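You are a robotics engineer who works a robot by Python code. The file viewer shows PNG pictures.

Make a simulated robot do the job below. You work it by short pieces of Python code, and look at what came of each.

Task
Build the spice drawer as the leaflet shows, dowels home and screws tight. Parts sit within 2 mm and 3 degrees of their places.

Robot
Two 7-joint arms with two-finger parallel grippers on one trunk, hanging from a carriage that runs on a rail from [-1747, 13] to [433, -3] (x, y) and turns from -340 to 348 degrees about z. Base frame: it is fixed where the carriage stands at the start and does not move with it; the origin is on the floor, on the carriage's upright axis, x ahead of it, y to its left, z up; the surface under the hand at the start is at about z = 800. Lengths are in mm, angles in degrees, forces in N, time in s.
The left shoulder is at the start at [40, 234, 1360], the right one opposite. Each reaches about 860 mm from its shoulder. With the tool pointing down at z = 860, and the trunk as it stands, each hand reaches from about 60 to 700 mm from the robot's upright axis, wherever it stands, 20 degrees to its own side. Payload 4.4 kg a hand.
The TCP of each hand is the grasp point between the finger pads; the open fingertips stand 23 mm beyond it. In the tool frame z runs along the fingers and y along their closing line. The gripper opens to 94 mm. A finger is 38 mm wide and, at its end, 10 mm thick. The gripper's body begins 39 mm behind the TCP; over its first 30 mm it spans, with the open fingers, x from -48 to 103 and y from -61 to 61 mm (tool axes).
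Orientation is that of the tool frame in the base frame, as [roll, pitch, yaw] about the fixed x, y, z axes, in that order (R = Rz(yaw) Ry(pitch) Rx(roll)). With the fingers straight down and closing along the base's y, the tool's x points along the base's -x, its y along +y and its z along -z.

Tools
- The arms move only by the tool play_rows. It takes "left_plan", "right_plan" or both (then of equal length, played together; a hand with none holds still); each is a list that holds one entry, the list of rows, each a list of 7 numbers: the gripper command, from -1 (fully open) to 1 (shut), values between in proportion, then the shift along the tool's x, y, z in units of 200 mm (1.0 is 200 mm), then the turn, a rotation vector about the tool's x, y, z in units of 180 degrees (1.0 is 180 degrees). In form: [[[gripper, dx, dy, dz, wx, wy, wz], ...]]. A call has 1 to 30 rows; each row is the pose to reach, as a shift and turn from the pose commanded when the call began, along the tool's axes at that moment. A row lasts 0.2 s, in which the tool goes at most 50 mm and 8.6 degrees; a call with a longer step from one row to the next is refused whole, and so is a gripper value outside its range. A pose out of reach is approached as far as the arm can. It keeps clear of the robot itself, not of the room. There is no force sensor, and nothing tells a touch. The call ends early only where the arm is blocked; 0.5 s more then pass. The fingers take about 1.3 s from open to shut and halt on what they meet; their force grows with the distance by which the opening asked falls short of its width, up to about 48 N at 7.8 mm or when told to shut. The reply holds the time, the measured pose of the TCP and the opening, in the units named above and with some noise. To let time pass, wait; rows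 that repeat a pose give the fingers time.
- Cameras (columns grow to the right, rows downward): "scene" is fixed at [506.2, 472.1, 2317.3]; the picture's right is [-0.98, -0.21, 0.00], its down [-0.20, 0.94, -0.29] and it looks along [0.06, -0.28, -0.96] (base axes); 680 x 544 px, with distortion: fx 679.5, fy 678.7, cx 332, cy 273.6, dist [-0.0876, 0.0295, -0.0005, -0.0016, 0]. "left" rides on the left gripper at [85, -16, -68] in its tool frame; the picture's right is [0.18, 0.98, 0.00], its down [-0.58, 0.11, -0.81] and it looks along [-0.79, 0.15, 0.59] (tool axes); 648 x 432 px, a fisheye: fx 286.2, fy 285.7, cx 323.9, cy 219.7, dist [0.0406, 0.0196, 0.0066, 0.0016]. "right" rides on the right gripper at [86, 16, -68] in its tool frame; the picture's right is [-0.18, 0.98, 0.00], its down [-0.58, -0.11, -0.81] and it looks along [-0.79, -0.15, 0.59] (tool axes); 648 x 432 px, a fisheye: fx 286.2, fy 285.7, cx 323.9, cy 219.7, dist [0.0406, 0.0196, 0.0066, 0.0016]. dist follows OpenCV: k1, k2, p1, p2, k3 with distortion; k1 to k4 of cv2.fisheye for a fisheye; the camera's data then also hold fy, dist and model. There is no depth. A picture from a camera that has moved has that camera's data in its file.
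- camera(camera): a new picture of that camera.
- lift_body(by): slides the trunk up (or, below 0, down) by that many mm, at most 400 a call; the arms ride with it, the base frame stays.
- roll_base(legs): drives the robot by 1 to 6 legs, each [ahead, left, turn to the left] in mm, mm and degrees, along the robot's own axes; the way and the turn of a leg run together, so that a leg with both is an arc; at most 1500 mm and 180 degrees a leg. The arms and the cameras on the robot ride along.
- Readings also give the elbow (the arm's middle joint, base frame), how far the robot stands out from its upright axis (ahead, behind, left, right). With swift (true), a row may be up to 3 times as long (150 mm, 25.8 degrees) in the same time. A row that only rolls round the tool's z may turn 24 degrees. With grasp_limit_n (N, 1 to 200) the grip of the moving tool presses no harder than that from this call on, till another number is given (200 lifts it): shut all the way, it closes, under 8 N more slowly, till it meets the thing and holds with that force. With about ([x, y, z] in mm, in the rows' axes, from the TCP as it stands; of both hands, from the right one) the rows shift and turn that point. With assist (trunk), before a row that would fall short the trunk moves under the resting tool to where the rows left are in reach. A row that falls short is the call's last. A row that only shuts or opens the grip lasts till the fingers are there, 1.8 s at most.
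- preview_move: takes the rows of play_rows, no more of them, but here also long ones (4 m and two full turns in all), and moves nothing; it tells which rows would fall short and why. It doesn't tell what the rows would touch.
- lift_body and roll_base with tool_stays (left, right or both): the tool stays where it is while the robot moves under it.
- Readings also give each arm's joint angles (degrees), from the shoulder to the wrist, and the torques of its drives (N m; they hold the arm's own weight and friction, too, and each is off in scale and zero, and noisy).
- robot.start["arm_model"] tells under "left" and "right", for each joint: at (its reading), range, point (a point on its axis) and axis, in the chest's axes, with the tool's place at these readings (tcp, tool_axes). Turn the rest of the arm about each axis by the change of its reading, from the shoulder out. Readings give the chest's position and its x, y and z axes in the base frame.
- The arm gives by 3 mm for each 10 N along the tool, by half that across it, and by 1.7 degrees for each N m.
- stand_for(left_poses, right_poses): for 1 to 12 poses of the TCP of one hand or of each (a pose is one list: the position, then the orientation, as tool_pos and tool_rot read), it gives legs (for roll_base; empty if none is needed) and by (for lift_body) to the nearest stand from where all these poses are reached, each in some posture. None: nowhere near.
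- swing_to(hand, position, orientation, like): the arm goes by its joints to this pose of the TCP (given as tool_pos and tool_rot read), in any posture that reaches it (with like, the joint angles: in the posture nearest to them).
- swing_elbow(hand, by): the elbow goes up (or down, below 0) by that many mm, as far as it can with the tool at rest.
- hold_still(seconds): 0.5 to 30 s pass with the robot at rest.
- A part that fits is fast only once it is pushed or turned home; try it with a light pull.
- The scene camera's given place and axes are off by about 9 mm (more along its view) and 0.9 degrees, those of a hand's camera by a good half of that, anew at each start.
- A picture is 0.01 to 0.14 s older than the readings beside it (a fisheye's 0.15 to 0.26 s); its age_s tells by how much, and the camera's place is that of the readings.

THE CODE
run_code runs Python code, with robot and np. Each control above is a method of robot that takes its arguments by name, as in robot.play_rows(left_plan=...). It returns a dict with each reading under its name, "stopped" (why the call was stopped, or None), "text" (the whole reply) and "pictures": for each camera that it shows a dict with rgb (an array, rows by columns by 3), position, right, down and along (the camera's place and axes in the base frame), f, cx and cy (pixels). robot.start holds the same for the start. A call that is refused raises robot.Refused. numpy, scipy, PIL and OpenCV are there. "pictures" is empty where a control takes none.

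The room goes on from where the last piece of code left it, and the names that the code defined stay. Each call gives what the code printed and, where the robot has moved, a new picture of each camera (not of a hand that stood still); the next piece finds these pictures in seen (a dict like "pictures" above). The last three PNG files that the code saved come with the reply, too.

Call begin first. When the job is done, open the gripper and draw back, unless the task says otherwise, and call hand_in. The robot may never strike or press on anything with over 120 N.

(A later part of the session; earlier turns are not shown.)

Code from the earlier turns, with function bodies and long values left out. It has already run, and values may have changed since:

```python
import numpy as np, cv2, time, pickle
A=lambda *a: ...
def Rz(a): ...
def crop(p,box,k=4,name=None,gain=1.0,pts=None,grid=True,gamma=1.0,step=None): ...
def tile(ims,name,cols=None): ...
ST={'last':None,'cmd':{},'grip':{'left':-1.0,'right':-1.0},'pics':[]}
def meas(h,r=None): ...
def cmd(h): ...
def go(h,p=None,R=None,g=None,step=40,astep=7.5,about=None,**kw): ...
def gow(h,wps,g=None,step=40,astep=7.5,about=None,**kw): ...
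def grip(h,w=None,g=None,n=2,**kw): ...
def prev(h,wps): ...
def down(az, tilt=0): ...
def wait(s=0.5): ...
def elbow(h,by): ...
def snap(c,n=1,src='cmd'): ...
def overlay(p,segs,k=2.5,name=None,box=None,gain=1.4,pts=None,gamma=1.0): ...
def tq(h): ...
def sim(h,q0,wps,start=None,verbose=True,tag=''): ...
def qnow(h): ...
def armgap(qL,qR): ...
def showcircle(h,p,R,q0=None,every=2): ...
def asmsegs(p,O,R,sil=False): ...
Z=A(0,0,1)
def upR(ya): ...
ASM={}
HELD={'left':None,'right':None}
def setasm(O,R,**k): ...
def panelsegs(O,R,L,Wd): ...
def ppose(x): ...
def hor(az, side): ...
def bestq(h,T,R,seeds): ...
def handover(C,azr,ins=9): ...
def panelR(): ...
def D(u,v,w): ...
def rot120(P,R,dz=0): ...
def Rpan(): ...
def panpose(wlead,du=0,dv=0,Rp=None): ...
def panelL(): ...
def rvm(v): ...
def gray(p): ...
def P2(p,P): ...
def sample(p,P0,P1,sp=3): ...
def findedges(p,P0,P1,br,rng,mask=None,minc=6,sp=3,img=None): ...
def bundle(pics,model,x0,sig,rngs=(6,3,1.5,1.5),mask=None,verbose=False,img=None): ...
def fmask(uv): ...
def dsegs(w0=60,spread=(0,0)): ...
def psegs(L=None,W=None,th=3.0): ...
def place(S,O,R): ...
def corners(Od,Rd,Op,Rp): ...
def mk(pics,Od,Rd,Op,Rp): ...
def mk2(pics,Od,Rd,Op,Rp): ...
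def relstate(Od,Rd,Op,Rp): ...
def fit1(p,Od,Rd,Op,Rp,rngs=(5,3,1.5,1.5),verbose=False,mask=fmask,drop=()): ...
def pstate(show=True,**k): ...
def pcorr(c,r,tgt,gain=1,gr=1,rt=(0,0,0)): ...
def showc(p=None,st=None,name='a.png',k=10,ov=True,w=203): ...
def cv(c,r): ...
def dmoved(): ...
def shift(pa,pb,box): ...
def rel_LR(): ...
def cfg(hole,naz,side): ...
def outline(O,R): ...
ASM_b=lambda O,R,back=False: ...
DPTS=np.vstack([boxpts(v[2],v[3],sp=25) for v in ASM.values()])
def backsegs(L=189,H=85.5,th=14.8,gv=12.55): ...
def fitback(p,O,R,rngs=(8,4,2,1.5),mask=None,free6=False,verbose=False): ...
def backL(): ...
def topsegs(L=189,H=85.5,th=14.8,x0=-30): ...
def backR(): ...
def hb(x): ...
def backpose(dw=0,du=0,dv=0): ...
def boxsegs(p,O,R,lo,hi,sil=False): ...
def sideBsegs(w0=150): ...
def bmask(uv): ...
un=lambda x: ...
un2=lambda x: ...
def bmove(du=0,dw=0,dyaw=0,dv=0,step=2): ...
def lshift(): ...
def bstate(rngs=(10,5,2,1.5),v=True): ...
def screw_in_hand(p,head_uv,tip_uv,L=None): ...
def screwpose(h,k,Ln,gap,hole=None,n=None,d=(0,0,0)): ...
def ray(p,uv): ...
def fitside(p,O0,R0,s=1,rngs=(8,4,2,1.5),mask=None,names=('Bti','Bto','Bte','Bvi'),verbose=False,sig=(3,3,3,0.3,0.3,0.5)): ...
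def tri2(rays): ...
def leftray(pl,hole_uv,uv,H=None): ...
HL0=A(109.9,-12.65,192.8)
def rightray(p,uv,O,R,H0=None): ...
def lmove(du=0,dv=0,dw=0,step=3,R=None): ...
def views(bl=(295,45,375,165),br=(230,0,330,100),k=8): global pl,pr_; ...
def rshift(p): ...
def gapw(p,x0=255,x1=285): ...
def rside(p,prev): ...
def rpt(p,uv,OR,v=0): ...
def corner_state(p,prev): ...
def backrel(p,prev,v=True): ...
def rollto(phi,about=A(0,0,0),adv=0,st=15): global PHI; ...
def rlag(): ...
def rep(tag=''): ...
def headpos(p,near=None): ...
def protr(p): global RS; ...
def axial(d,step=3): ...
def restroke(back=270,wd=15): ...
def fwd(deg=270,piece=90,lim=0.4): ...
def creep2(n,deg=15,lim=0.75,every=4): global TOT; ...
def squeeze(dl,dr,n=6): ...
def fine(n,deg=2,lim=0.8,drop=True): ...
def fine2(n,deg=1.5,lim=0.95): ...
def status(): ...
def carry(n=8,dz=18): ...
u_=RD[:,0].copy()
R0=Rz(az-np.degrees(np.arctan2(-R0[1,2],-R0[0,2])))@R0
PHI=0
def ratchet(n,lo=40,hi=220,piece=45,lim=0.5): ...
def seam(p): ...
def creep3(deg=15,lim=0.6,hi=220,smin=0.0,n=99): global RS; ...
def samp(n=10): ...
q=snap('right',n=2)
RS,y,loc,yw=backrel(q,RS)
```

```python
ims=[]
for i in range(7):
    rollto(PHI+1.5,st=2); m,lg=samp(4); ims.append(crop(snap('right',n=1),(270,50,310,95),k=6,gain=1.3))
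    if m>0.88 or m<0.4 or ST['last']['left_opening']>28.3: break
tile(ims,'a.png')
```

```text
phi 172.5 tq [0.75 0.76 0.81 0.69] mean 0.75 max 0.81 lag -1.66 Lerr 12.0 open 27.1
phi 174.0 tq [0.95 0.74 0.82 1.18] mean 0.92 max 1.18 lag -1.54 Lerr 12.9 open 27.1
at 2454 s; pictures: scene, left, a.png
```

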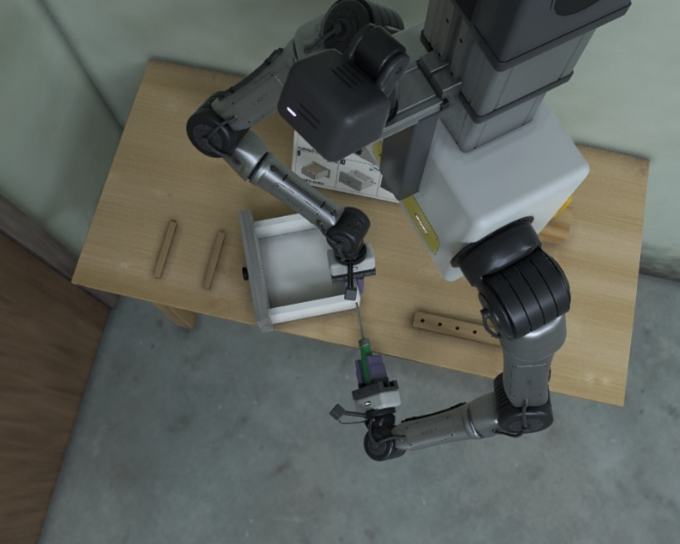

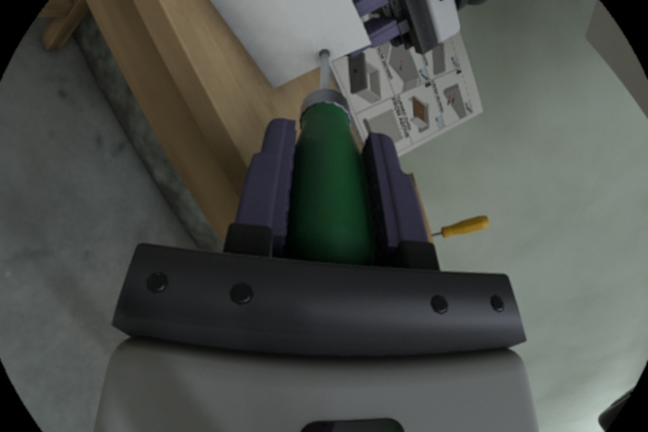

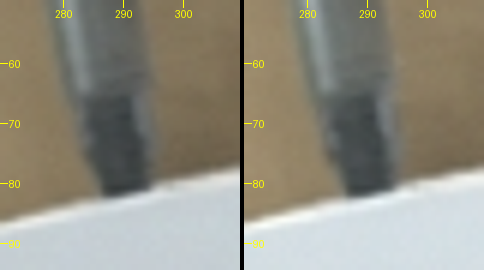

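```python
qa=snap('right',n=3)
rollto(PHI-3,st=2); samp(2)
squeeze(5,2.6); wait(0.5); samp(2); rep()
ims=[crop(qa,(270,50,310,100),k=6,gain=1.3),crop(snap('right',n=2),(270,50,310,100),k=6,gain=1.3)]
for i in range(5):
    rollto(PHI+1.0,st=2); m,lg=samp(4); ims.append(crop(snap('right',n=2),(270,50,310,100),k=6,gain=1.3))
    if m>1.0 or ST['last']['left_opening']>28.3: break
tile(ims,'a.png')
```

```text
phi 171.0 tq [0.01 0.03] mean 0.02 max 0.03 lag -0.06 Lerr 12.6 open 27.1
phi 171.0 tq [ 0.03 -0.02] mean 0.01 max 0.03 lag -0.06 Lerr 17.2 open 27.1
 phi 171 q7 -71 tq7 0.25 lag -0.06 Lerr [17.2  1.  -0.4] Rerr [-9.9  1.1 -0.8]
phi 172.0 tq [0.19 0.16 0.12 0.11] mean 0.14 max 0.19 lag -0.56 Lerr 17.2 open 27.1
phi 173.0 tq [0.46 0.53 0.58 0.43] mean 0.50 max 0.58 lag -1.36 Lerr 17.2 open 27.1
phi 174.0 tq [1.01 1.   0.98 0.98] mean 0.99 max 1.01 lag -2.04 Lerr 17.1 open 27.1
phi 175.0 tq [1.12 1.13 1.01 1.12] mean 1.09 max 1.13 lag -2.46 Lerr 17.0 open 27.1
at 2469 s; pictures: scene, a.png
```

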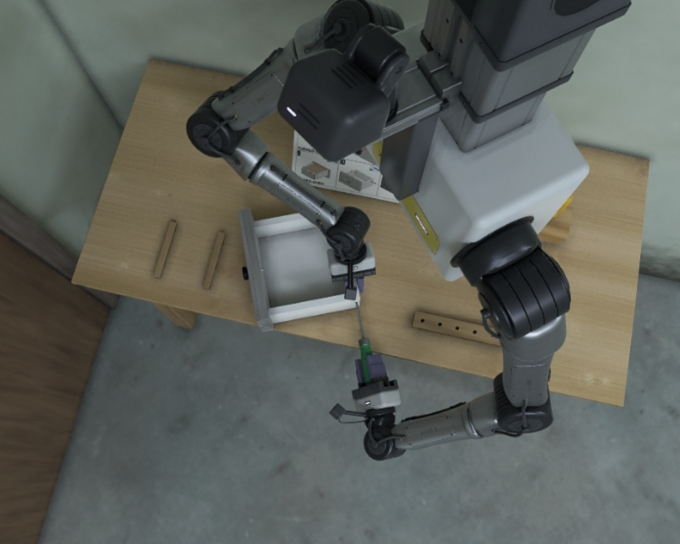

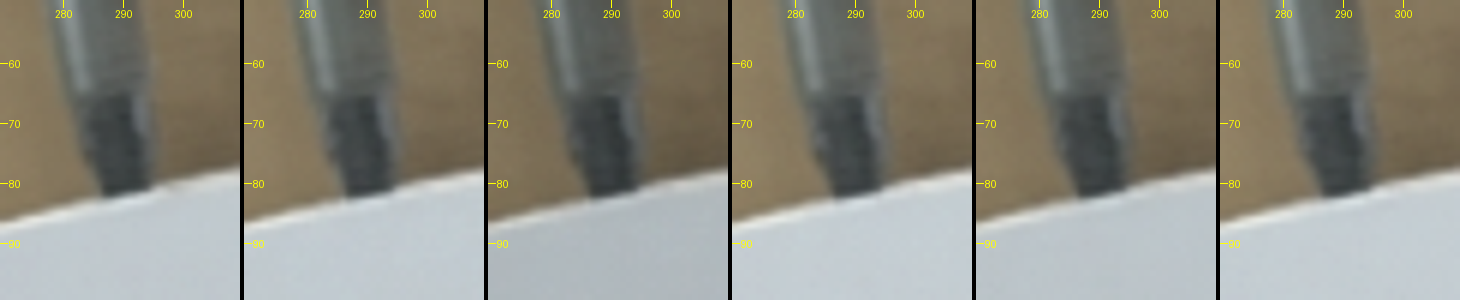

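```python
rollto(PHI-5,st=2); wait(0.5)
squeeze(-16,-10,n=10); wait(0.5); rep()
axial(-12,step=3); axial(-25,step=8)
rollto(225,st=15); wait(0.5); rep()
pl=snap('left',n=3); q=snap('right',n=2); RS,y,loc,yw=backrel(q,RS); print(seam(q))
tile([crop(pl,(295,10,355,70),k=12,gain=1.0),crop(q,(225,45,345,165),k=6,gain=1.1)],'a.png')
```

```text
phi 170 q7 -70 tq7 0.21 lag -0.16 Lerr [1.4 1.3 0.4] Rerr [ 0.5  1.1 -0.7]
 phi 225 q7 -126 tq7 0.26 lag -0.33 Lerr [1.1 0.2 1.1] Rerr [ 1.4  0.5 -1.1]
back du,dw,yaw [ 0.    0.14 -0.1 ] | tcp uvw [ 60.1  11.2 194.4] tool yaw -0.16 | side moved [0. 0. 0.] 0.07 0.1
0.3144342654409932
at 2477 s; pictures: scene, left, a.png
```

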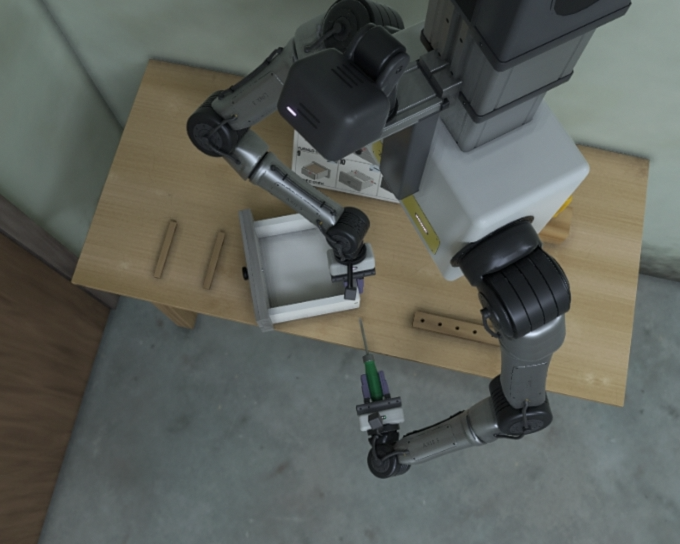

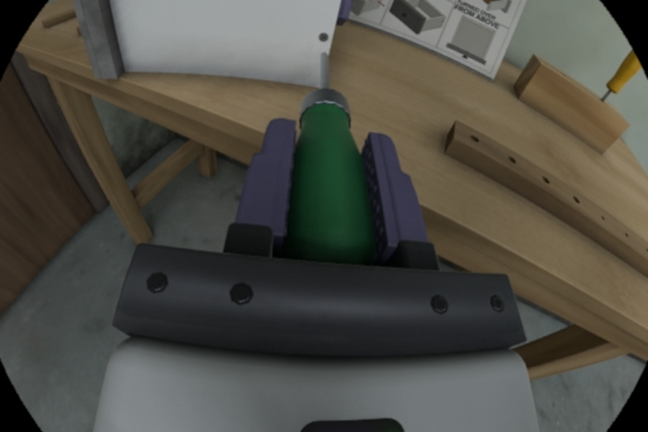

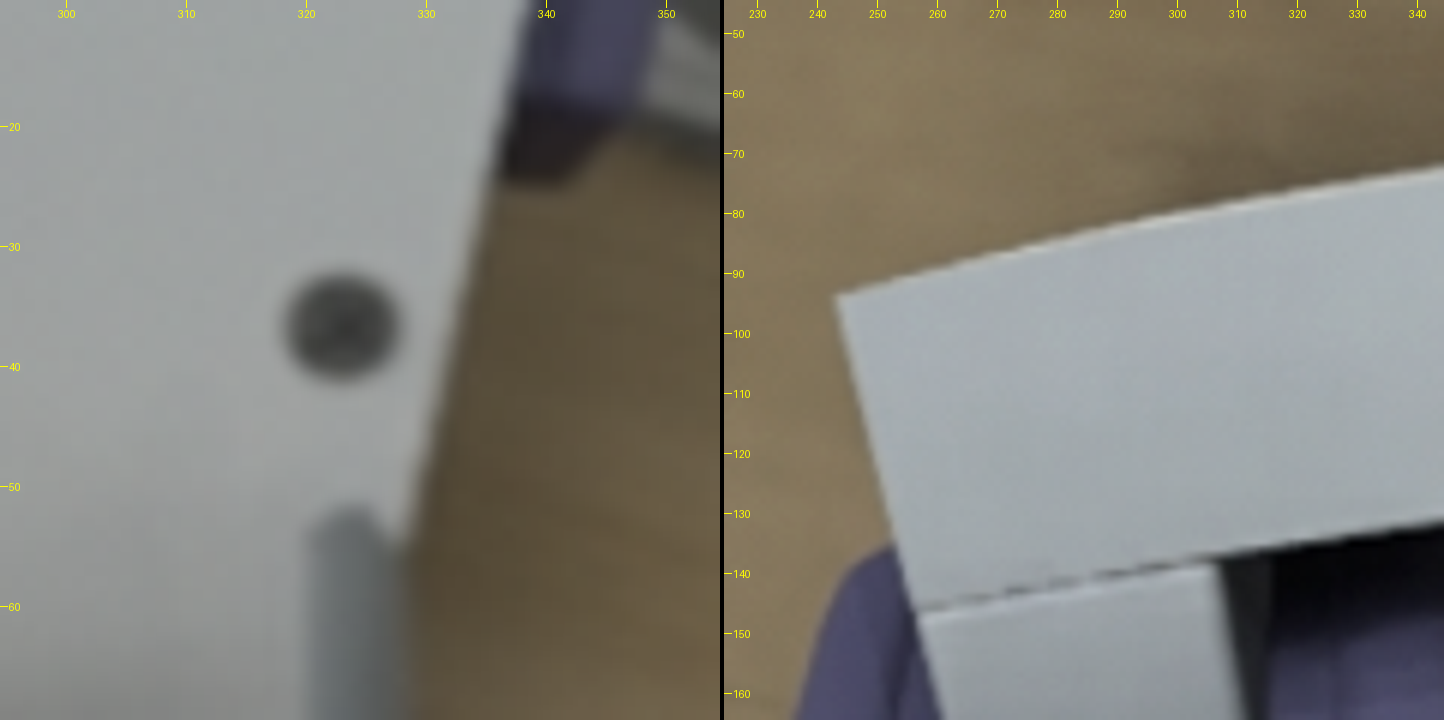

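```python
pL,RL_=cmd('left'); print(np.round(pL,1))
go('left',pL+u_*110+Z*40,RL_,step=25,quiet=True)
grip('right',g=1,grasp_limit_n=4); wait(0.5); grip('right',w=20); grip('right',w=36); grip('right',w=50,grasp_limit_n=200)
pR,RR=cmd('right')
go('right',pR+Z*45,RR,near=True,step=12,contact=True,quiet=True); wait(0.5)
q=snap('right',n=2)
RS=(RS[0]-u_*4,RS[1])
RS=fitside(q,*RS,names=('Bti','Bto','Bte'),sig=(6,6,1,0.2,0.2,1),rngs=(16,8,4,2,1.5))[0]
RS,y,loc,yw=backrel(q,RS); O,R=RS
az=np.degrees(np.arctan2(R[1,0],R[0,0])); print(O,az,O+R@HL0)
overlay(q,place(sideBsegs(20)[:3],*RS),k=3,name='a.png',box=(200,20,648,260))
```

```text
[474.5 297.9 848.4]
right phi 225 q7 -126 tq7 0.23 lag -0.33 Lerr [ 0.2 -0.2  0.1] Rerr [ 1.5  0.5 -1. ]
right phi 225 q7 -126 tq7 0.18 lag -0.33 Lerr [ 0.3 -0.2  0.1] Rerr [2.  2.2 0.2]
right phi 225 q7 -126 tq7 0.19 lag -0.42 Lerr [ 0.3 -0.2  0.1] Rerr [ 2.  2. -0.]
right phi 225 q7 -126 tq7 0.18 lag -0.33 Lerr [ 0.3 -0.2  0.1] Rerr [ 1.9  1.9 -0.1]
back du,dw,yaw [ 0.31  0.51 -0.32] | tcp uvw [ 67.   58.7 194. ] tool yaw -0.04 | side moved [-0. -0.  0.] 0.06 0.45
[768.77 106.71 863.14] 113.53758959605204 [548.11 130.47 850.87]
at 2486 s; pictures: scene, right, left, a.png
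```

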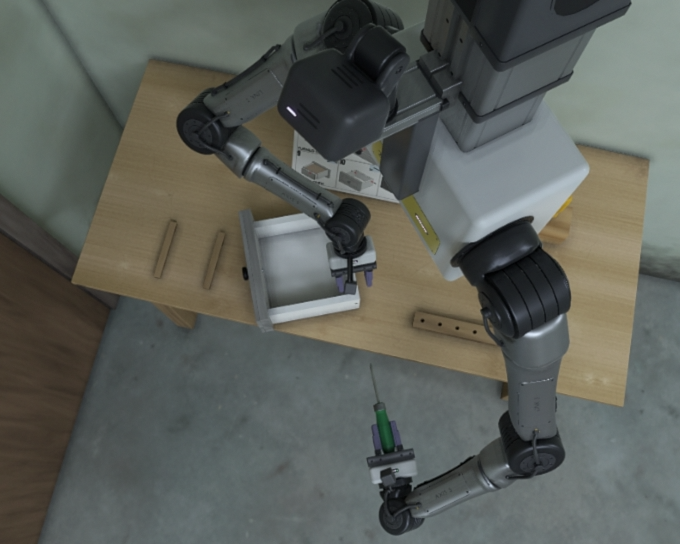

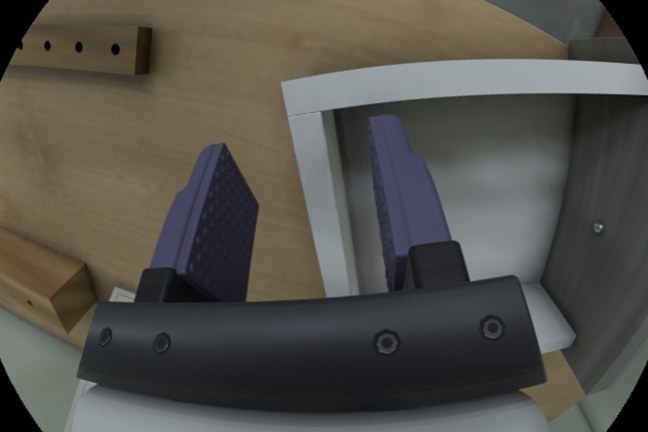

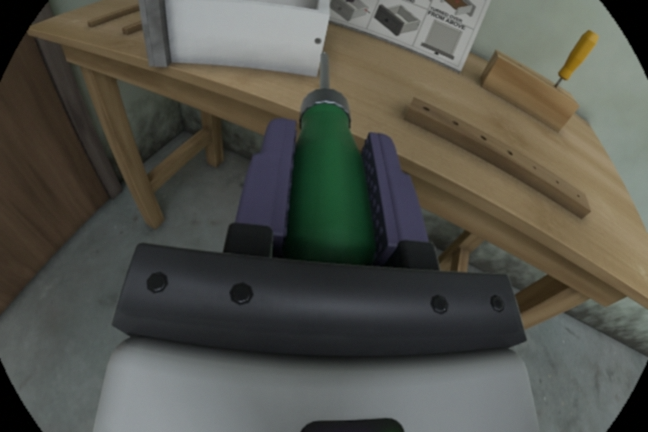

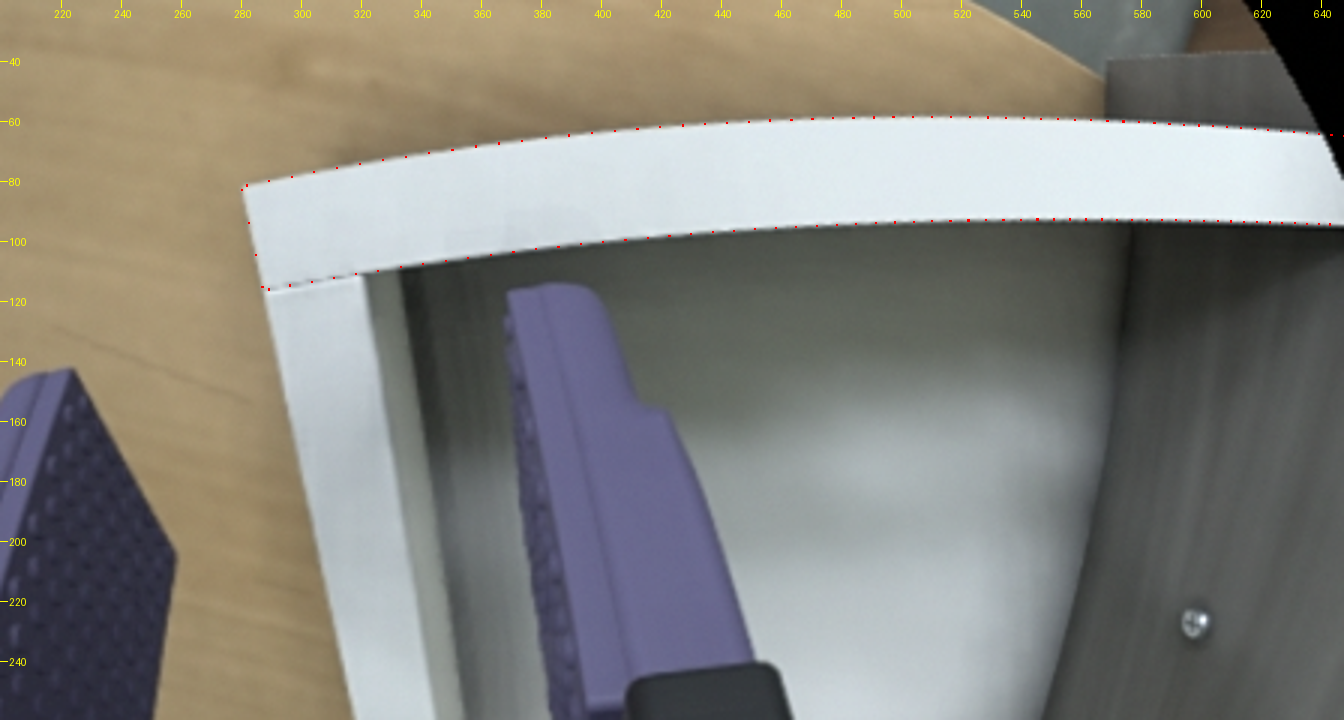

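```python
RD=upR(az+90); a_=RD[:,2].copy(); u_=RD[:,0].copy(); OD=A(O[0],O[1],862.7); RD_true=RD.copy(); setasm(OD,RD,back=True,bottom=True)
pg=D(0,49,-13.0); Rg=down(az+180)
WG=[(A(620,90,985),down(68,-10)),(A(680,110,985),down(23)),(A(740,120,985),down(338)),(pg+Z*60,Rg)]
r=sim('right',qnow('right'),WG+[(pg,Rg)])
O2,R2=cfg((680,185),113.5,1); print(O2)
C0=D(0,0,100); C1=O2+R2@A(0,0,100); print(C0,C1)
def carry(n=8,dz=18,ang=180):
    W=[]
    for i in range(1,n+1):
        s=i/n; Q=Rz(ang*s); C=C0+(C1-C0)*s
        W.append((C+Q@(pg-C0)+Z*dz,Q@Rg))
    return W
HELD['right']=(np.array(DPTS)@RD.T+OD-pg)@Rg; ASM.clear()
r=sim('right',r,[(pg+Z*18,Rg)]+carry(),start=(pg,Rg))
HELD['right']=None; setasm(O2,R2,back=True,bottom=True)
H2=O2+R2@HL0; n2=R2[:,0]
print('left at B'); showcircle('left',H2+n2*150,R0@Rz(170),q0=qnow('left'),every=3)
print('right at B'); showcircle('right',O2+R2@A(63.5,14.5,192.7),down(113.5,-25),q0=qnow('right'),every=2)
setasm(OD,RD,back=True,bottom=True)
for w in carry():
    Q=w[1]@Rg.T; P=(np.array(DPTS)@RD.T+OD-pg)@Q.T+w[0]; print(np.round(P.min(0)),np.round(P.max(0)))
```

```text
right [620.  90. 985.] q [46, 26, -108, 132, 26, -90, -97] elb [ 888. -107. 1161.] clr 158 body/table e 0 mg 12
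 right [680. 110. 985.] q [41, 31, -90, 125, 41, -93, -70] elb [ 886. -144. 1155.] clr 130 elbow/leaflet e 0 mg 14
 right [740. 120. 985.] q [35, 34, -76, 120, 42, -94, -40] elb [ 877. -177. 1146.] clr 99 elbow/leaflet e 0 mg 20
 right [781. 112. 972.] q [27, 35, -64, 117, 39, -95, -7] elb [ 855. -207. 1129.] clr 59 elbow/leaflet e 0 mg 20
 right [781. 112. 912.] q [24, 34, -66, 108, 35, -87, -10] elb [ 840. -207. 1116.] clr 44 elbow/leaflet e 0 mg 28
[547.01   7.34 862.7 ]
[677.1   66.78 862.7 ] [638.72  47.21 862.7 ]
 right [781. 112. 930.] q [25, 34, -66, 111, 36, -89, -9] elb [ 845. -208. 1120.] clr 48 elbow/leaflet e 0 mg 26
 right [751. 146. 930.] q [30, 30, -73, 108, 37, -89, -25] elb [ 849. -165. 1120.] clr 63 elbow/leaflet e 0 mg 25
 right [709. 167. 930.] q [34, 25, -80, 108, 37, -89, -40] elb [ 847. -128. 1120.] clr 93 elbow/leaflet e 0 mg 25
 right [661. 172. 930.] q [36, 21, -88, 108, 37, -89, -54] elb [ 842.  -98. 1120.] clr 118 elbow/leaflet e 0 mg 26
 right [613. 161. 930.] q [39, 17, -96, 111, 36, -89, -67] elb [ 837.  -76. 1121.] clr 137 elbow/leaflet e 0 mg 26
 right [572. 133. 930.] q [40, 15, -105, 115, 35, -89, -79] elb [ 834.  -60. 1124.] clr 153 elbow/leaflet e 0 mg 26
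 right [543.  93. 930.] q [43, 14, -114, 119, 33, -88, -91] elb [ 835.  -48. 1130.] clr 155 body/table e 0 mg 25
 right [531.  48. 930.] q [46, 13, -124, 124, 31, -86, -104] elb [ 842.  -39. 1139.] clr 155 body/table e 0 mg 20
 right [535.   2. 930.] q [50, 12, -135, 128, 27, -84, -116] elb [ 854.  -28. 1155.] clr 155 body/table e 0 mg 12
left at B
   [50, 17, -145, 46, 37, 83, -109] [ 452.  441. 1159.] 134 body/table mg 2
   [44, 23, -123, 46, 16, 79, -101] [ 414.  444. 1143.] 134 body/table mg 24
   [36, 25, -98, 46, -7, 78, -91] [ 379.  433. 1122.] 134 body/table mg 37
   [27, 25, -73, 46, -29, 81, -82] [ 354.  408. 1099.] 134 body/table mg 34
   [19, 21, -48, 46, -51, 88, -74] [ 342.  372. 1077.] 134 body/table mg 27
   [13, 13, -23, 46, -74, 97, -70] [ 348.  330. 1059.] 134 body/table mg 18
   [11, 4, 1, 46, -96, 107, -69] [ 371.  290. 1050.] 134 body/table mg 8
right at B
   [71, 16, -145, 107, 6, -33, -105] [ 925.   -9. 1268.] 97 body/table mg 2
   [65, 23, -135, 107, 15, -35, -122] [ 930.  -55. 1241.] 97 body/table mg 12
   [57, 29, -123, 107, 22, -39, -139] [ 924. -102. 1210.] 97 body/table mg 24
   [47, 33, -110, 107, 26, -43, -154] [ 906. -146. 1178.] 97 body/table mg 18
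   [36, 35, -95, 107, 29, -48, -168] [ 876. -184. 1145.] 94 elbow/leaflet mg 4
[524. -84. 818.] [851. 243. 944.]
[529. -72. 818.] [831. 226. 944.]
[535. -43. 818.] [787. 204. 944.]
[492. -79. 818.] [799. 223. 944.]
[475. -94. 818.] [802. 233. 944.]
[485. -87. 818.] [782. 216. 944.]
[499. -78. 818.] [746. 174. 944.]
[ 472. -119.  818.] [775. 188. 944.]
at 2486 s; pictures: none, as the robot has not moved
```

```python
gow('right',WG[:2],quiet=True); elbow('right',45)
gow('right',WG[2:],quiet=True); wait(0.5); status()
pr_=snap('right',n=2); overlay(pr_,asmsegs(pr_,OD,RD),k=2,name='a.png')
```

```text
right phi 225 q7 -126 tq7 0.27 lag -0.33 Lerr [-0.2 -0.2 -0.1] Rerr [-0.8  1.4 -1.4]
  elbow [915.6, -110.9, 1198.0] None
left [430.4 398.7 888.4] err [-0.2  0.2 -0.2] open 27.0 q [-3, 35, -19, 64, -61, 104, -126] elb [ 187.  368. 1098.]
right [780.7 111.9 971.7] err [2.1 2.9 0.6] open 49.6 q [38, 38, -78, 117, 45, -88, 1] elb [ 896. -193. 1171.]
[430.6, -2.7, 40.0] [429.7, -3.9, 1410.4]
at 2494 s; pictures: scene, right, a.png
```

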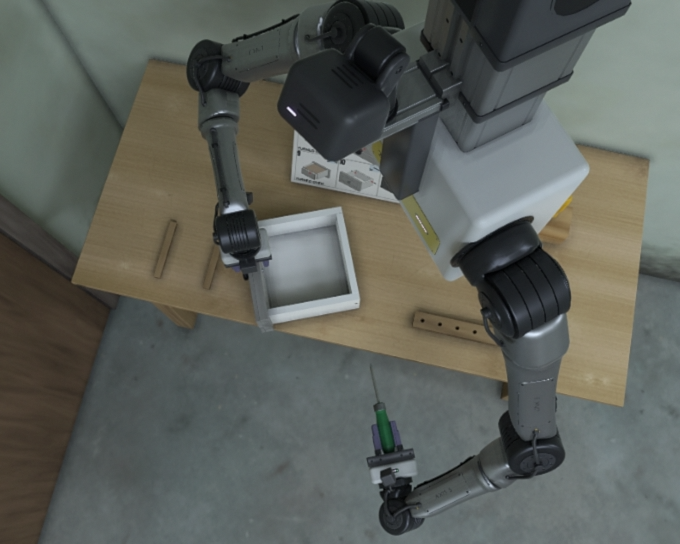

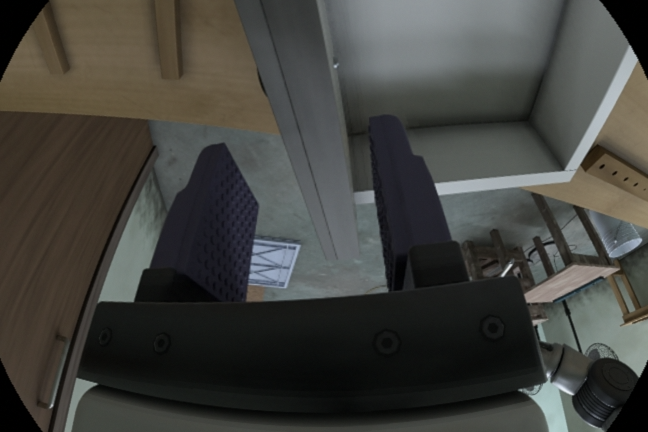

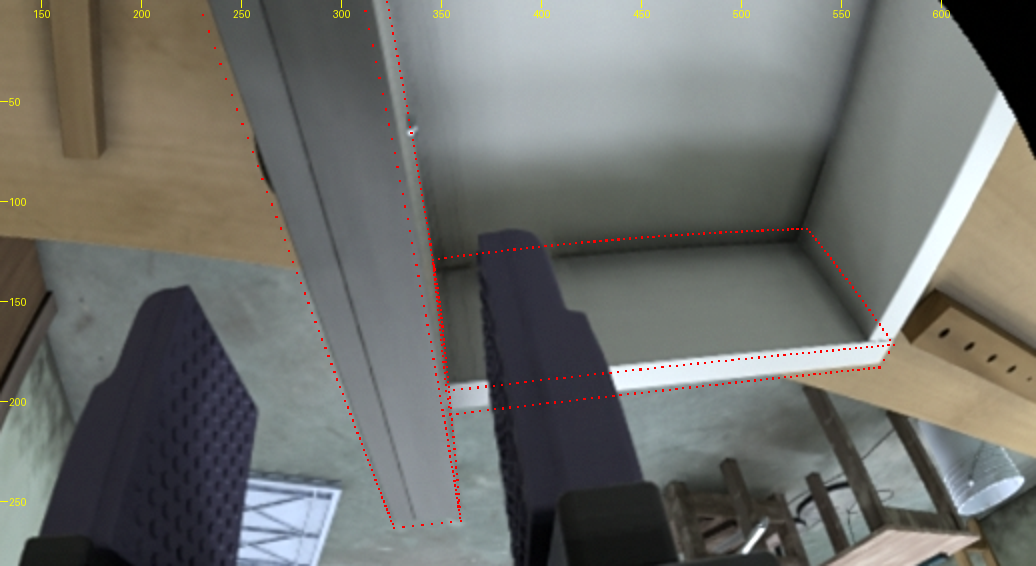

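```python
pg=pg+u_*2.0+a_*0.5; OD=OD+u_*2.0
go('right',pg,Rg,near=True,step=12,contact=True,quiet=True); wait(0.5)
grip('right',g=1,grasp_limit_n=8); wait(0.5); grip('right',g=1,grasp_limit_n=200); wait(0.5); print(ST['last']['right_opening'])
HELD['right']=(np.array(DPTS)@RD.T+OD-pg)@Rg; ASM.clear(); C0=D(0,0,100)
pa=snap('right',n=1)
go('right',pg+Z*18,Rg,near=True,step=4,contact=True,quiet=True); wait(0.6)
s=shift(pa,snap('right',n=1),(540,150,620,250)); print(s)
WC=carry()
if abs(s[0])<3 and abs(s[1])<3:
    gow('right',WC[:4],step=20,astep=4,quiet=True); wait(0.5)
status(); r=sim('right',qnow('right'),WC[4:])
```

```text
right phi 225 q7 -126 tq7 0.23 lag -0.33 Lerr [-0.3 -0.2  0.1] Rerr [-0.4  1.8  0.2]
right phi 225 q7 -126 tq7 0.29 lag -0.33 Lerr [-0.3 -0.2  0.1] Rerr [-0.4  1.8  0.2]
26.7
(np.float64(-1.58), np.float64(-0.13), 0.98)
left [430.4 398.7 888.4] err [-0.1  1.4  1. ] open 27.0 q [-3, 35, -19, 64, -61, 104, -126] elb [ 189.  366. 1096.]
right [613.4 159.2 929.7] err [0.  1.6 1.3] open 26.7 q [47, 16, -105, 111, 41, -83, -59] elb [ 859.  -44. 1153.]
[430.6, -2.7, 40.0] [429.4, -4.0, 1410.7]
 right [572. 132. 930.] q [49, 13, -114, 115, 40, -83, -72] elb [ 853.  -24. 1156.] clr 155 body/table e 0 mg 29
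 right [544.  93. 930.] q [51, 10, -122, 119, 37, -82, -83] elb [ 847.   -7. 1161.] clr 155 body/table e 0 mg 25
 right [531.  47. 930.] q [53, 7, -132, 124, 34, -81, -95] elb [ 846.    8. 1170.] clr 155 body/table e 0 mg 15
 right [536.   2. 930.] q [57, 5, -142, 128, 29, -78, -107] elb [ 849.   24. 1184.] clr 155 body/table e 0 mg 5
at 2508 s; pictures: scene, right
```

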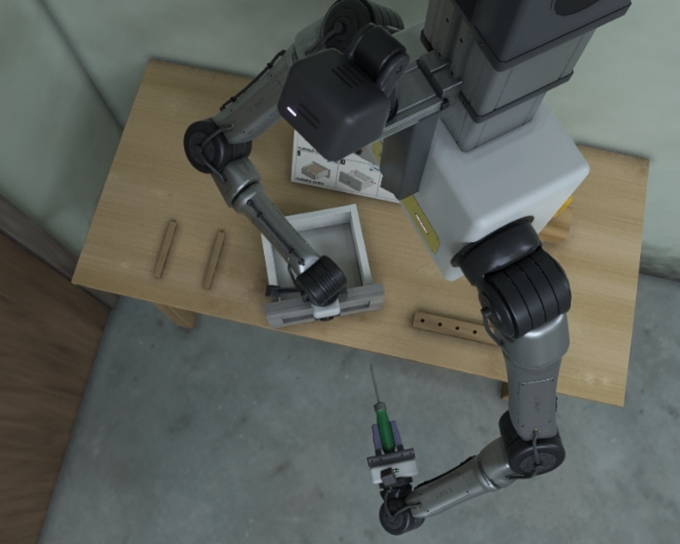

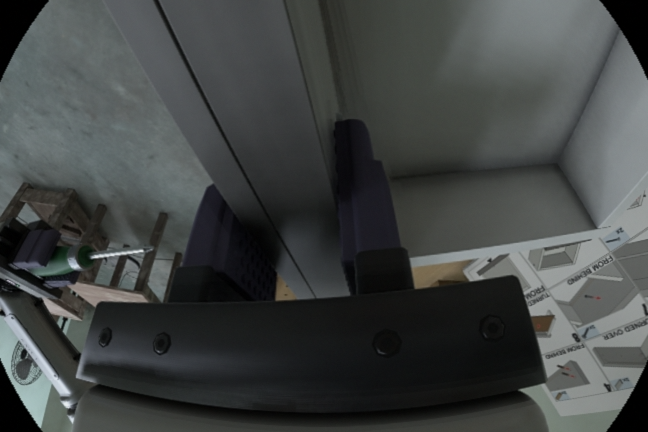

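```python
print(prev('right',WC[4:]))
gow('right',WC[4:],step=20,astep=4,quiet=True); wait(0.5); status()
pR,RR=cmd('right'); t0=tq('right')
if np.linalg.norm(pR-WC[-1][0])<1:
    for dz in (-10,-15,-17,-18.5,-20,-21.5):
        go('right',pR+Z*dz,RR,near=True,step=3,contact=True,quiet=True); wait(0.5); t=tq('right'); print(dz,np.round(meas('right')[0]-cmd('right')[0],1),np.round(t,2))
        if t[3]<t0[3]-2.3: break
```

```text
every row is in reach
{'stopped': None, 'text': 'every row is in reach', 'every row is in reach': '', 'pictures': {}}
left [430.4 398.7 888.4] err [0.1 1.4 1. ] open 27.0 q [-3, 35, -19, 63, -61, 104, -126] elb [ 188.  367. 1099.]
right [535.6   2.3 929.7] err [-1.5  1.9  3.3] open 26.7 q [50, 12, -134, 128, 27, -84, -117] elb [ 856.  -32. 1158.]
[430.6, -2.7, 40.0] [430.2, -2.8, 1413.2]
-10 [-0.1  2.4  0.6] [ 9.08 -4.76  3.29 10.74 -0.39 -0.78 -0.28]
-15 [-0.9  1.9  1.5] [ 8.77 -5.34  2.72 10.2  -0.48 -0.71 -0.35]
-17 [-0.7  2.7  2.2] [ 8.01 -5.    3.5  10.14 -0.35 -1.   -0.02]
-18.5 [-0.4  2.   1. ] [ 7.79 -5.22  3.28 10.52 -0.47 -0.71 -0.22]
-20 [-0.2  1.9  2.4] [ 7.95 -4.79  2.93 10.45 -0.79 -0.8  -0.16]
-21.5 [-0.4  2.   3.9] [ 8.16 -3.95  2.17  6.93 -0.38 -0.54 -0.35]
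at 2521 s; pictures: scene, right
```

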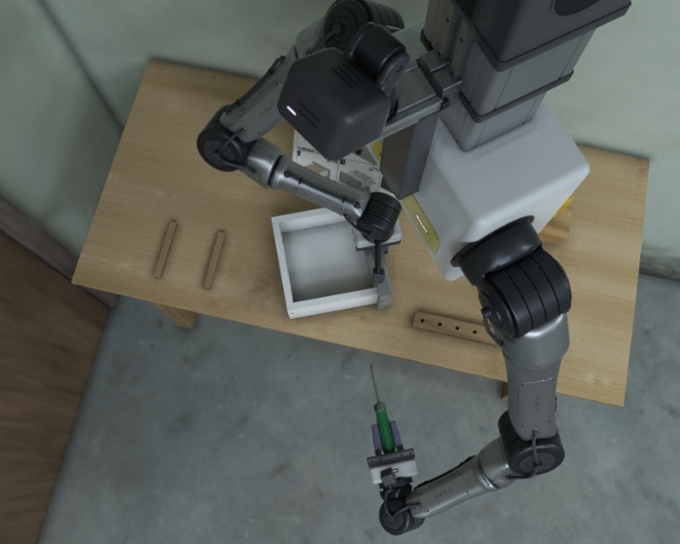

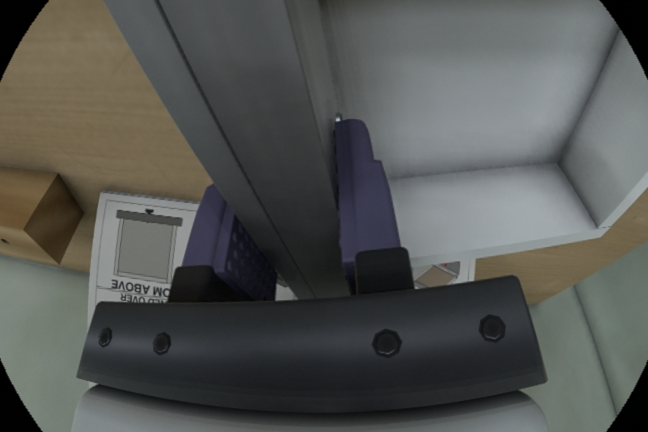

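```python
grip('right',g=1,grasp_limit_n=4); wait(0.5)
grip('right',w=31); grip('right',w=40); grip('right',w=44,grasp_limit_n=200)
HELD['right']=None
pR,RR=cmd('right'); azB=np.degrees(np.arctan2(RR[1,0],RR[0,0])); print(azB)
RD=upR(azB-90); a_=RD[:,2].copy(); u_=RD[:,0].copy(); RD_true=RD.copy()
OD=A(pR[0],pR[1],862.7)+a_*12.7
setasm(OD,RD,back=True,bottom=True); HOLE=D(*HL0); print(HOLE)
go('right',pR+Z*66,RR,near=True,step=15,contact=True,quiet=True)
pH=D(63.5,14.5,192.7); RH=down(azB,-25)
WR=[(D(30,110,120),down(azB,-12)),(pH+Z*70-u_*10,RH),(pH+Z*35,RH)]
r=sim('right',qnow('right'),WR+[(pH,RH)])
gow('right',WR,quiet=True); wait(0.5); status()
q=snap('right',n=2); overlay(q,place(sideBsegs(120)[:3],OD,RD),k=3,name='a.png',box=(130,0,480,260))
```

```text
right phi 225 q7 -126 tq7 0.21 lag -0.33 Lerr [-1.5  0.9 -0.5] Rerr [-1.9  4.  -0.7]
right phi 225 q7 -126 tq7 0.25 lag -0.33 Lerr [-1.4  1.1 -0.8] Rerr [-2.3  1.4  0.3]
right phi 225 q7 -126 tq7 0.24 lag -0.33 Lerr [-1.4  1.1 -0.9] Rerr [-2.2  1.3  0. ]
right phi 225 q7 -126 tq7 0.21 lag -0.33 Lerr [-1.4  1.1 -0.9] Rerr [-2.1  1.3  0. ]
113.53758959605202
[680.09 185.11 850.05]
 right [645.  83. 973.] q [61, 29, -123, 130, 30, -68, -135] elb [ 934.  -93. 1231.] clr 196 body/table e 0 mg 9
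 right [703. 133. 947.] q [62, 34, -121, 119, 26, -45, -142] elb [ 946. -122. 1245.] clr 167 body/table e 0 mg 19
 right [699. 143. 912.] q [58, 31, -121, 113, 24, -43, -142] elb [ 933. -112. 1224.] clr 132 body/table e 0 mg 26
 right [699. 143. 877.] q [55, 30, -121, 107, 22, -39, -142] elb [ 921. -109. 1206.] clr 97 body/table e 0 mg 26
left [430.4 398.7 888.4] err [-0.4 -0.6  2.1] open 27.0 q [-3, 35, -19, 64, -61, 104, -126] elb [ 186.  368. 1096.]
right [698.5 142.5 912.2] err [0.4 1.2 1.7] open 44.0 q [58, 32, -120, 113, 26, -43, -143] elb [ 935. -113. 1223.]
[430.6, -2.7, 40.0] [429.9, -3.6, 1412.2]
at 2530 s; pictures: scene, right, a.png
```

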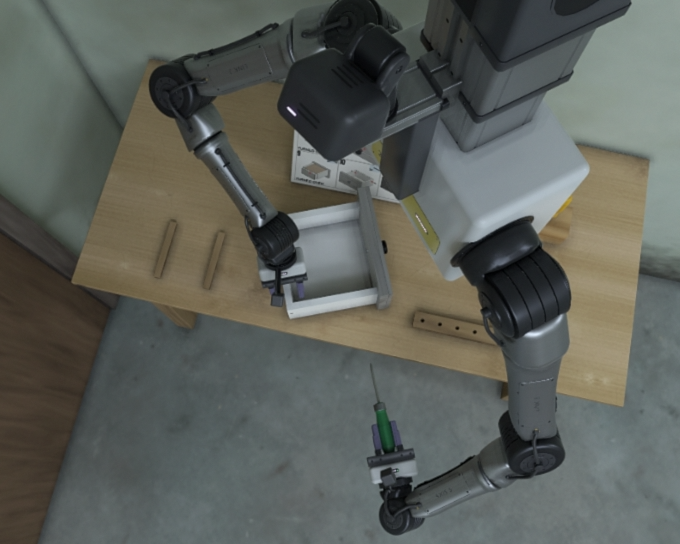

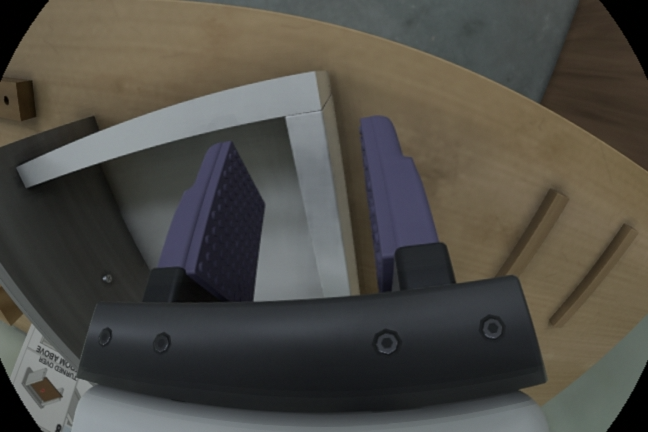

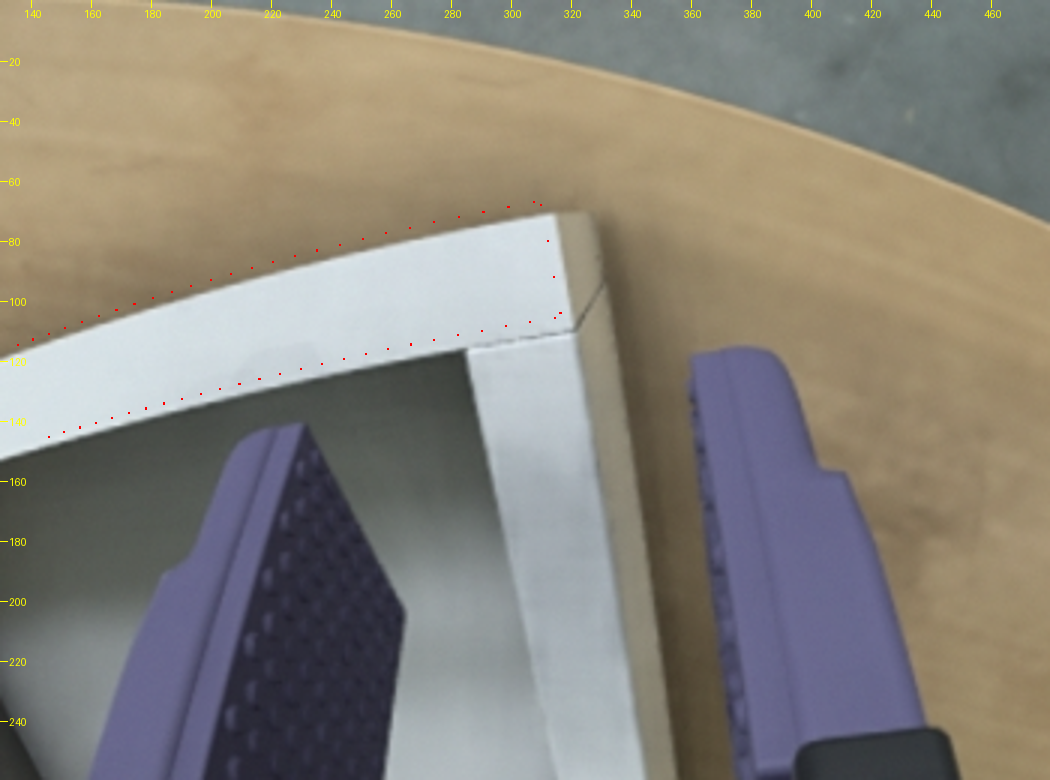

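```python
RS=fitside(q,OD-u_*1.5+a_*1.5,RD,names=('Bti','Bto','Bte'),sig=(6,6,1,0.2,0.2,1),rngs=(8,4,2,1.5))[0]
RS,y,loc,yw=backrel(q,RS); O,R=RS; az=np.degrees(np.arctan2(R[1,0],R[0,0])); print(az)
pH=O+R@A(63.0,14.5,192.9); pH[2]=877.2; RH=down(az,-25)
go('right',pH,RH,near=True,step=8,contact=True,quiet=True); wait(0.5)
q=snap('right',n=2); RS,y,loc,yw=backrel(q,RS); RS,y,loc,yw=backrel(q,RS)
pR,RR=cmd('right'); dw=192.9+y[1]-loc[2]
if abs(dw)>0.5: go('right',pR+a_*dw,RR,near=True,step=2,contact=True,quiet=True); wait(0.5)
grip('right',w=22); grip('right',g=1,grasp_limit_n=6); wait(0.8); grip('right',g=1,grasp_limit_n=200); wait(0.5)
q=snap('right',n=2); RS,y,loc,yw=backrel(q,RS)
O,R=RS; az=np.degrees(np.arctan2(R[1,0],R[0,0])); hA=O+R@HL0; print(az,hA)
RD=upR(az-90); a_=RD[:,2].copy(); u_=RD[:,0].copy(); OD=A(hA[0],hA[1],850.05)-RD@HL0; HOLE=D(*HL0); setasm(OD,RD,back=True,bottom=True)
R0=Rz(az-np.degrees(np.arctan2(-R0[1,2],-R0[0,2])))@R0
Rl=R0@Rz(PHI); pS0=HOLE+u_*(150+14)
Wd=[(pS0+u_*70+Z*30,Rl),(pS0+u_*30,Rl),(pS0,Rl)]
r=sim('left',qnow('left'),Wd+[(pS0-u_*32,Rl)]); print(armgap(r,qnow('right')))
```

```text
back du,dw,yaw [0.23 0.06 0.02] | tcp uvw [ 65.2  48.3 191.4] tool yaw -0.44 | side moved [-0. -0. -0.] 0.08 0.42
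113.0944281100768
back du,dw,yaw [0.23 0.47 0.65] | tcp uvw [ 63.6  14.2 192.6] tool yaw 0.07 | side moved [-0.6 -1.   0.3] 0.06 0.25
back du,dw,yaw [0.22 0.47 0.65] | tcp uvw [ 63.6  14.3 192.6] tool yaw 0.07 | side moved [ 0. -0. -0.] 0.06 0.25
right phi 225 q7 -126 tq7 0.23 lag -0.43 Lerr [-0.3  2.1 -0.8] Rerr [2.5 1.3 0.1]
right phi 225 q7 -126 tq7 0.21 lag -0.43 Lerr [-0.2  2.1 -0.9] Rerr [ 2.5  1.3 -0.1]
right phi 225 q7 -126 tq7 0.23 lag -0.33 Lerr [-0.3  2.1 -0.8] Rerr [ 2.5  1.3 -0.1]
back du,dw,yaw [0.21 0.46 0.04] | tcp uvw [ 63.2  14.3 193.2] tool yaw 0.05 | side moved [ 0.4 -0.   0.2] 0.06 0.1
113.14001918903477 [682.53 184.   850.25]
 left [591. 399. 880.] q [17, 21, -25, 45, -67, 102, -124] elb [ 333.  378. 1081.] clr 202 body/table e 0 mg 12
 left [606. 362. 850.] q [18, 16, -27, 38, -69, 100, -129] elb [ 360.  360. 1075.] clr 157 body/table e 0 mg 15
 left [618. 335. 850.] q [16, 15, -28, 43, -70, 97, -127] elb [ 354.  345. 1068.] clr 131 body/table e 0 mg 18
 left [631. 305. 850.] q [14, 13, -28, 47, -70, 94, -125] elb [ 351.  329. 1061.] clr 103 body/table e 0 mg 21
(156, 'cam', 'cam')
at 2538 s; pictures: scene, right
```

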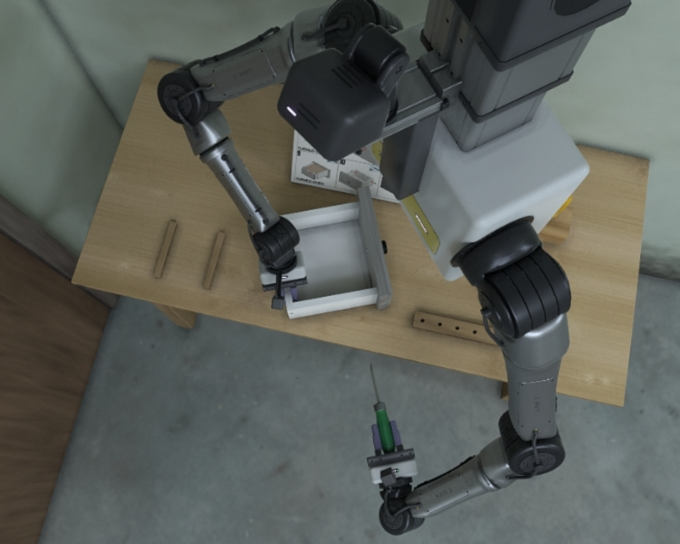

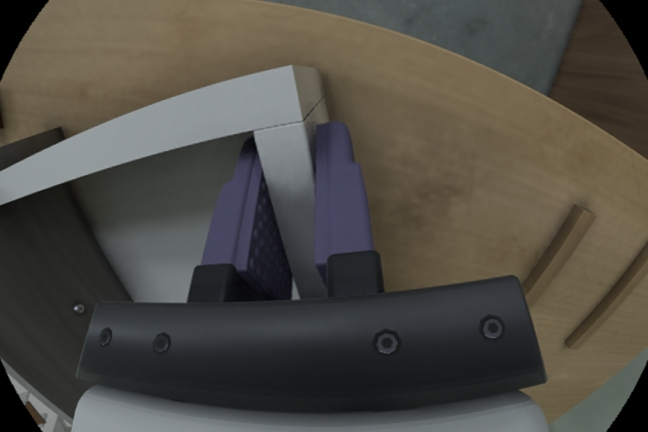

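```python
gow('left',Wd[:2],quiet=True); go('left',*Wd[2],near=True,step=8,contact=True,quiet=True); wait(0.5)
lmove(-6,0,0,step=3)
views(bl=(295,20,355,90),br=(245,0,325,90),k=10); status()
```

```text
left [620.4 329.3 850. ] err [-1.6  1.8  0.7] open 27.0 q [16, 15, -29, 44, -69, 96, -126] elb [ 352.  346. 1069.]
right [701.4 141.3 877.2] err [-1.3  2.3  1.3] open 14.8 q [54, 31, -120, 107, 23, -39, -143] elb [ 924. -114. 1203.]
[430.6, -2.7, 40.0] [429.8, -3.6, 1412.2]
at 2543 s; pictures: scene, left, a.png
```

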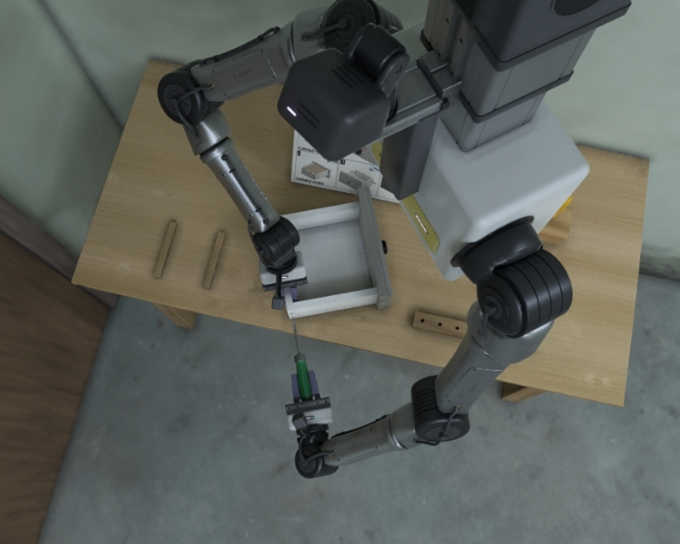

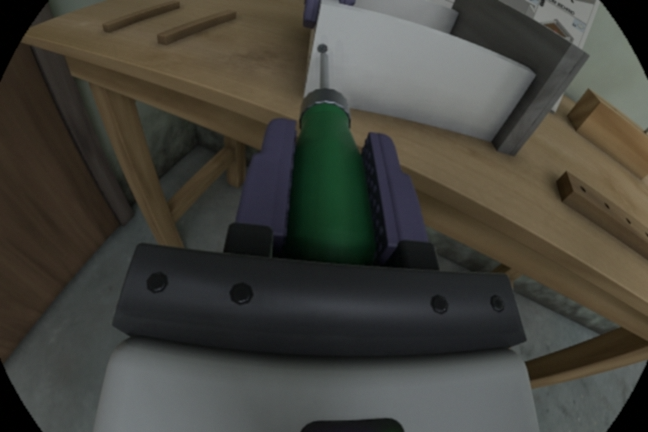

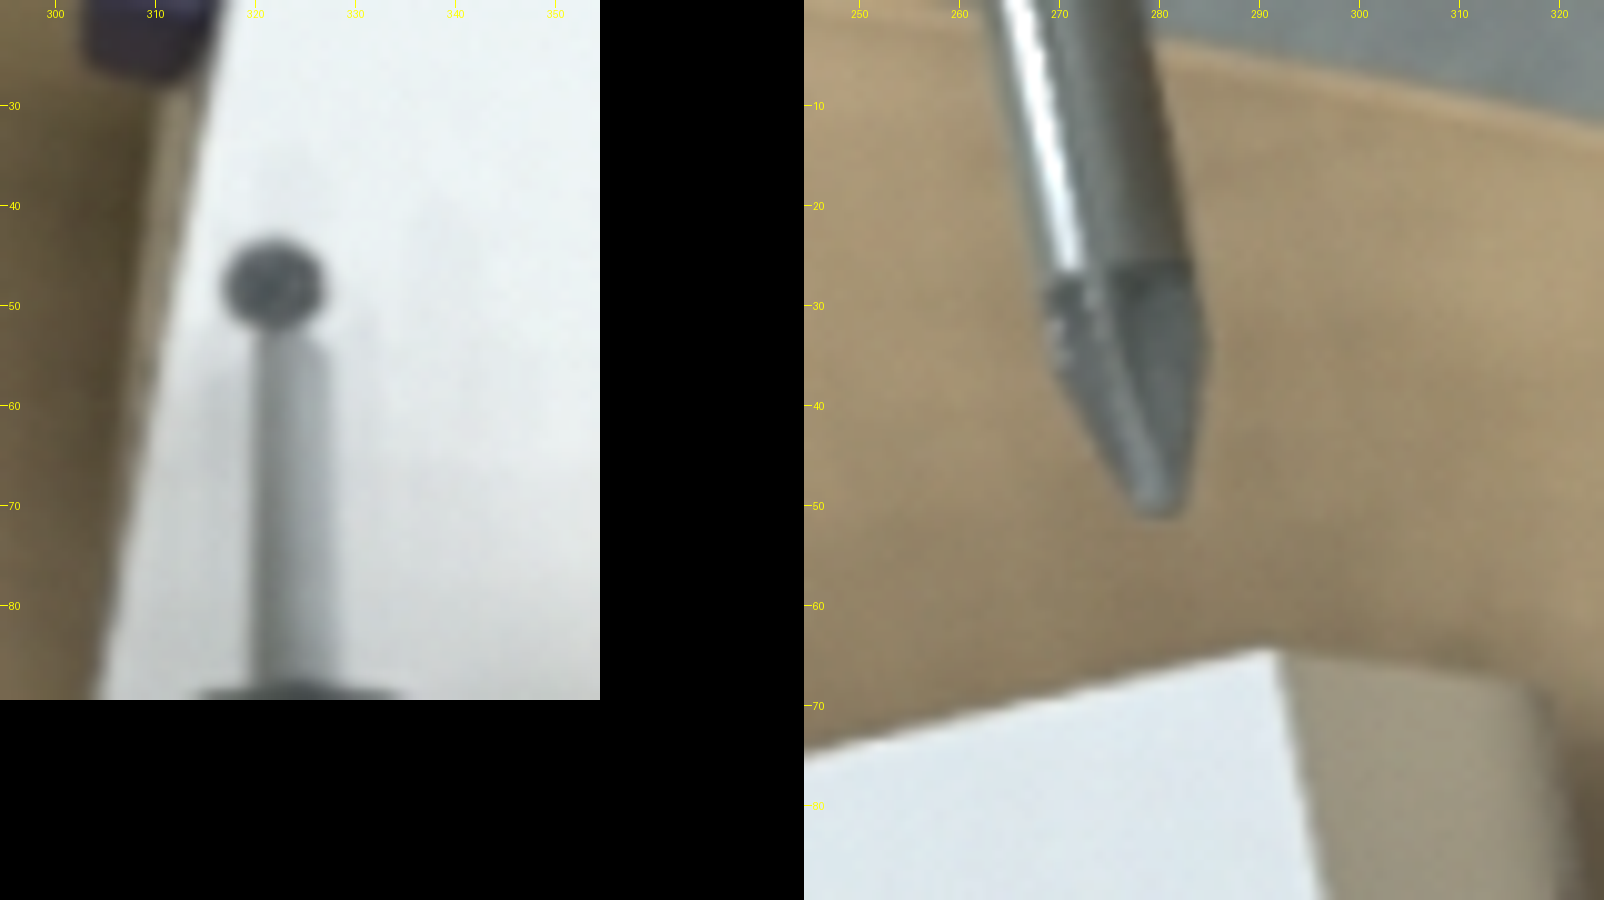

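```python
RS=rside(pr_,RS)[0]
t=tri2([rightray(pr_,(280.3,51.3),*RS),leftray(pl,(322,48),(323.4,52))]); print(t)
lmove(-3,-t[0][1],-t[0][2],step=2)
rollto(135,st=15); wait(0.5)
views(bl=(295,20,355,90),br=(245,0,325,90),k=10); rep()
```

```text
(array([ 7.48, -0.39, -1.26]), [0.07, 0.07])
 phi 135 q7 -37 tq7 0.19 lag 0.04 Lerr [-0.2  0.2 -0.9] Rerr [ 2.6  1.3 -0.3]
at 2546 s; pictures: scene, left, a.png
```

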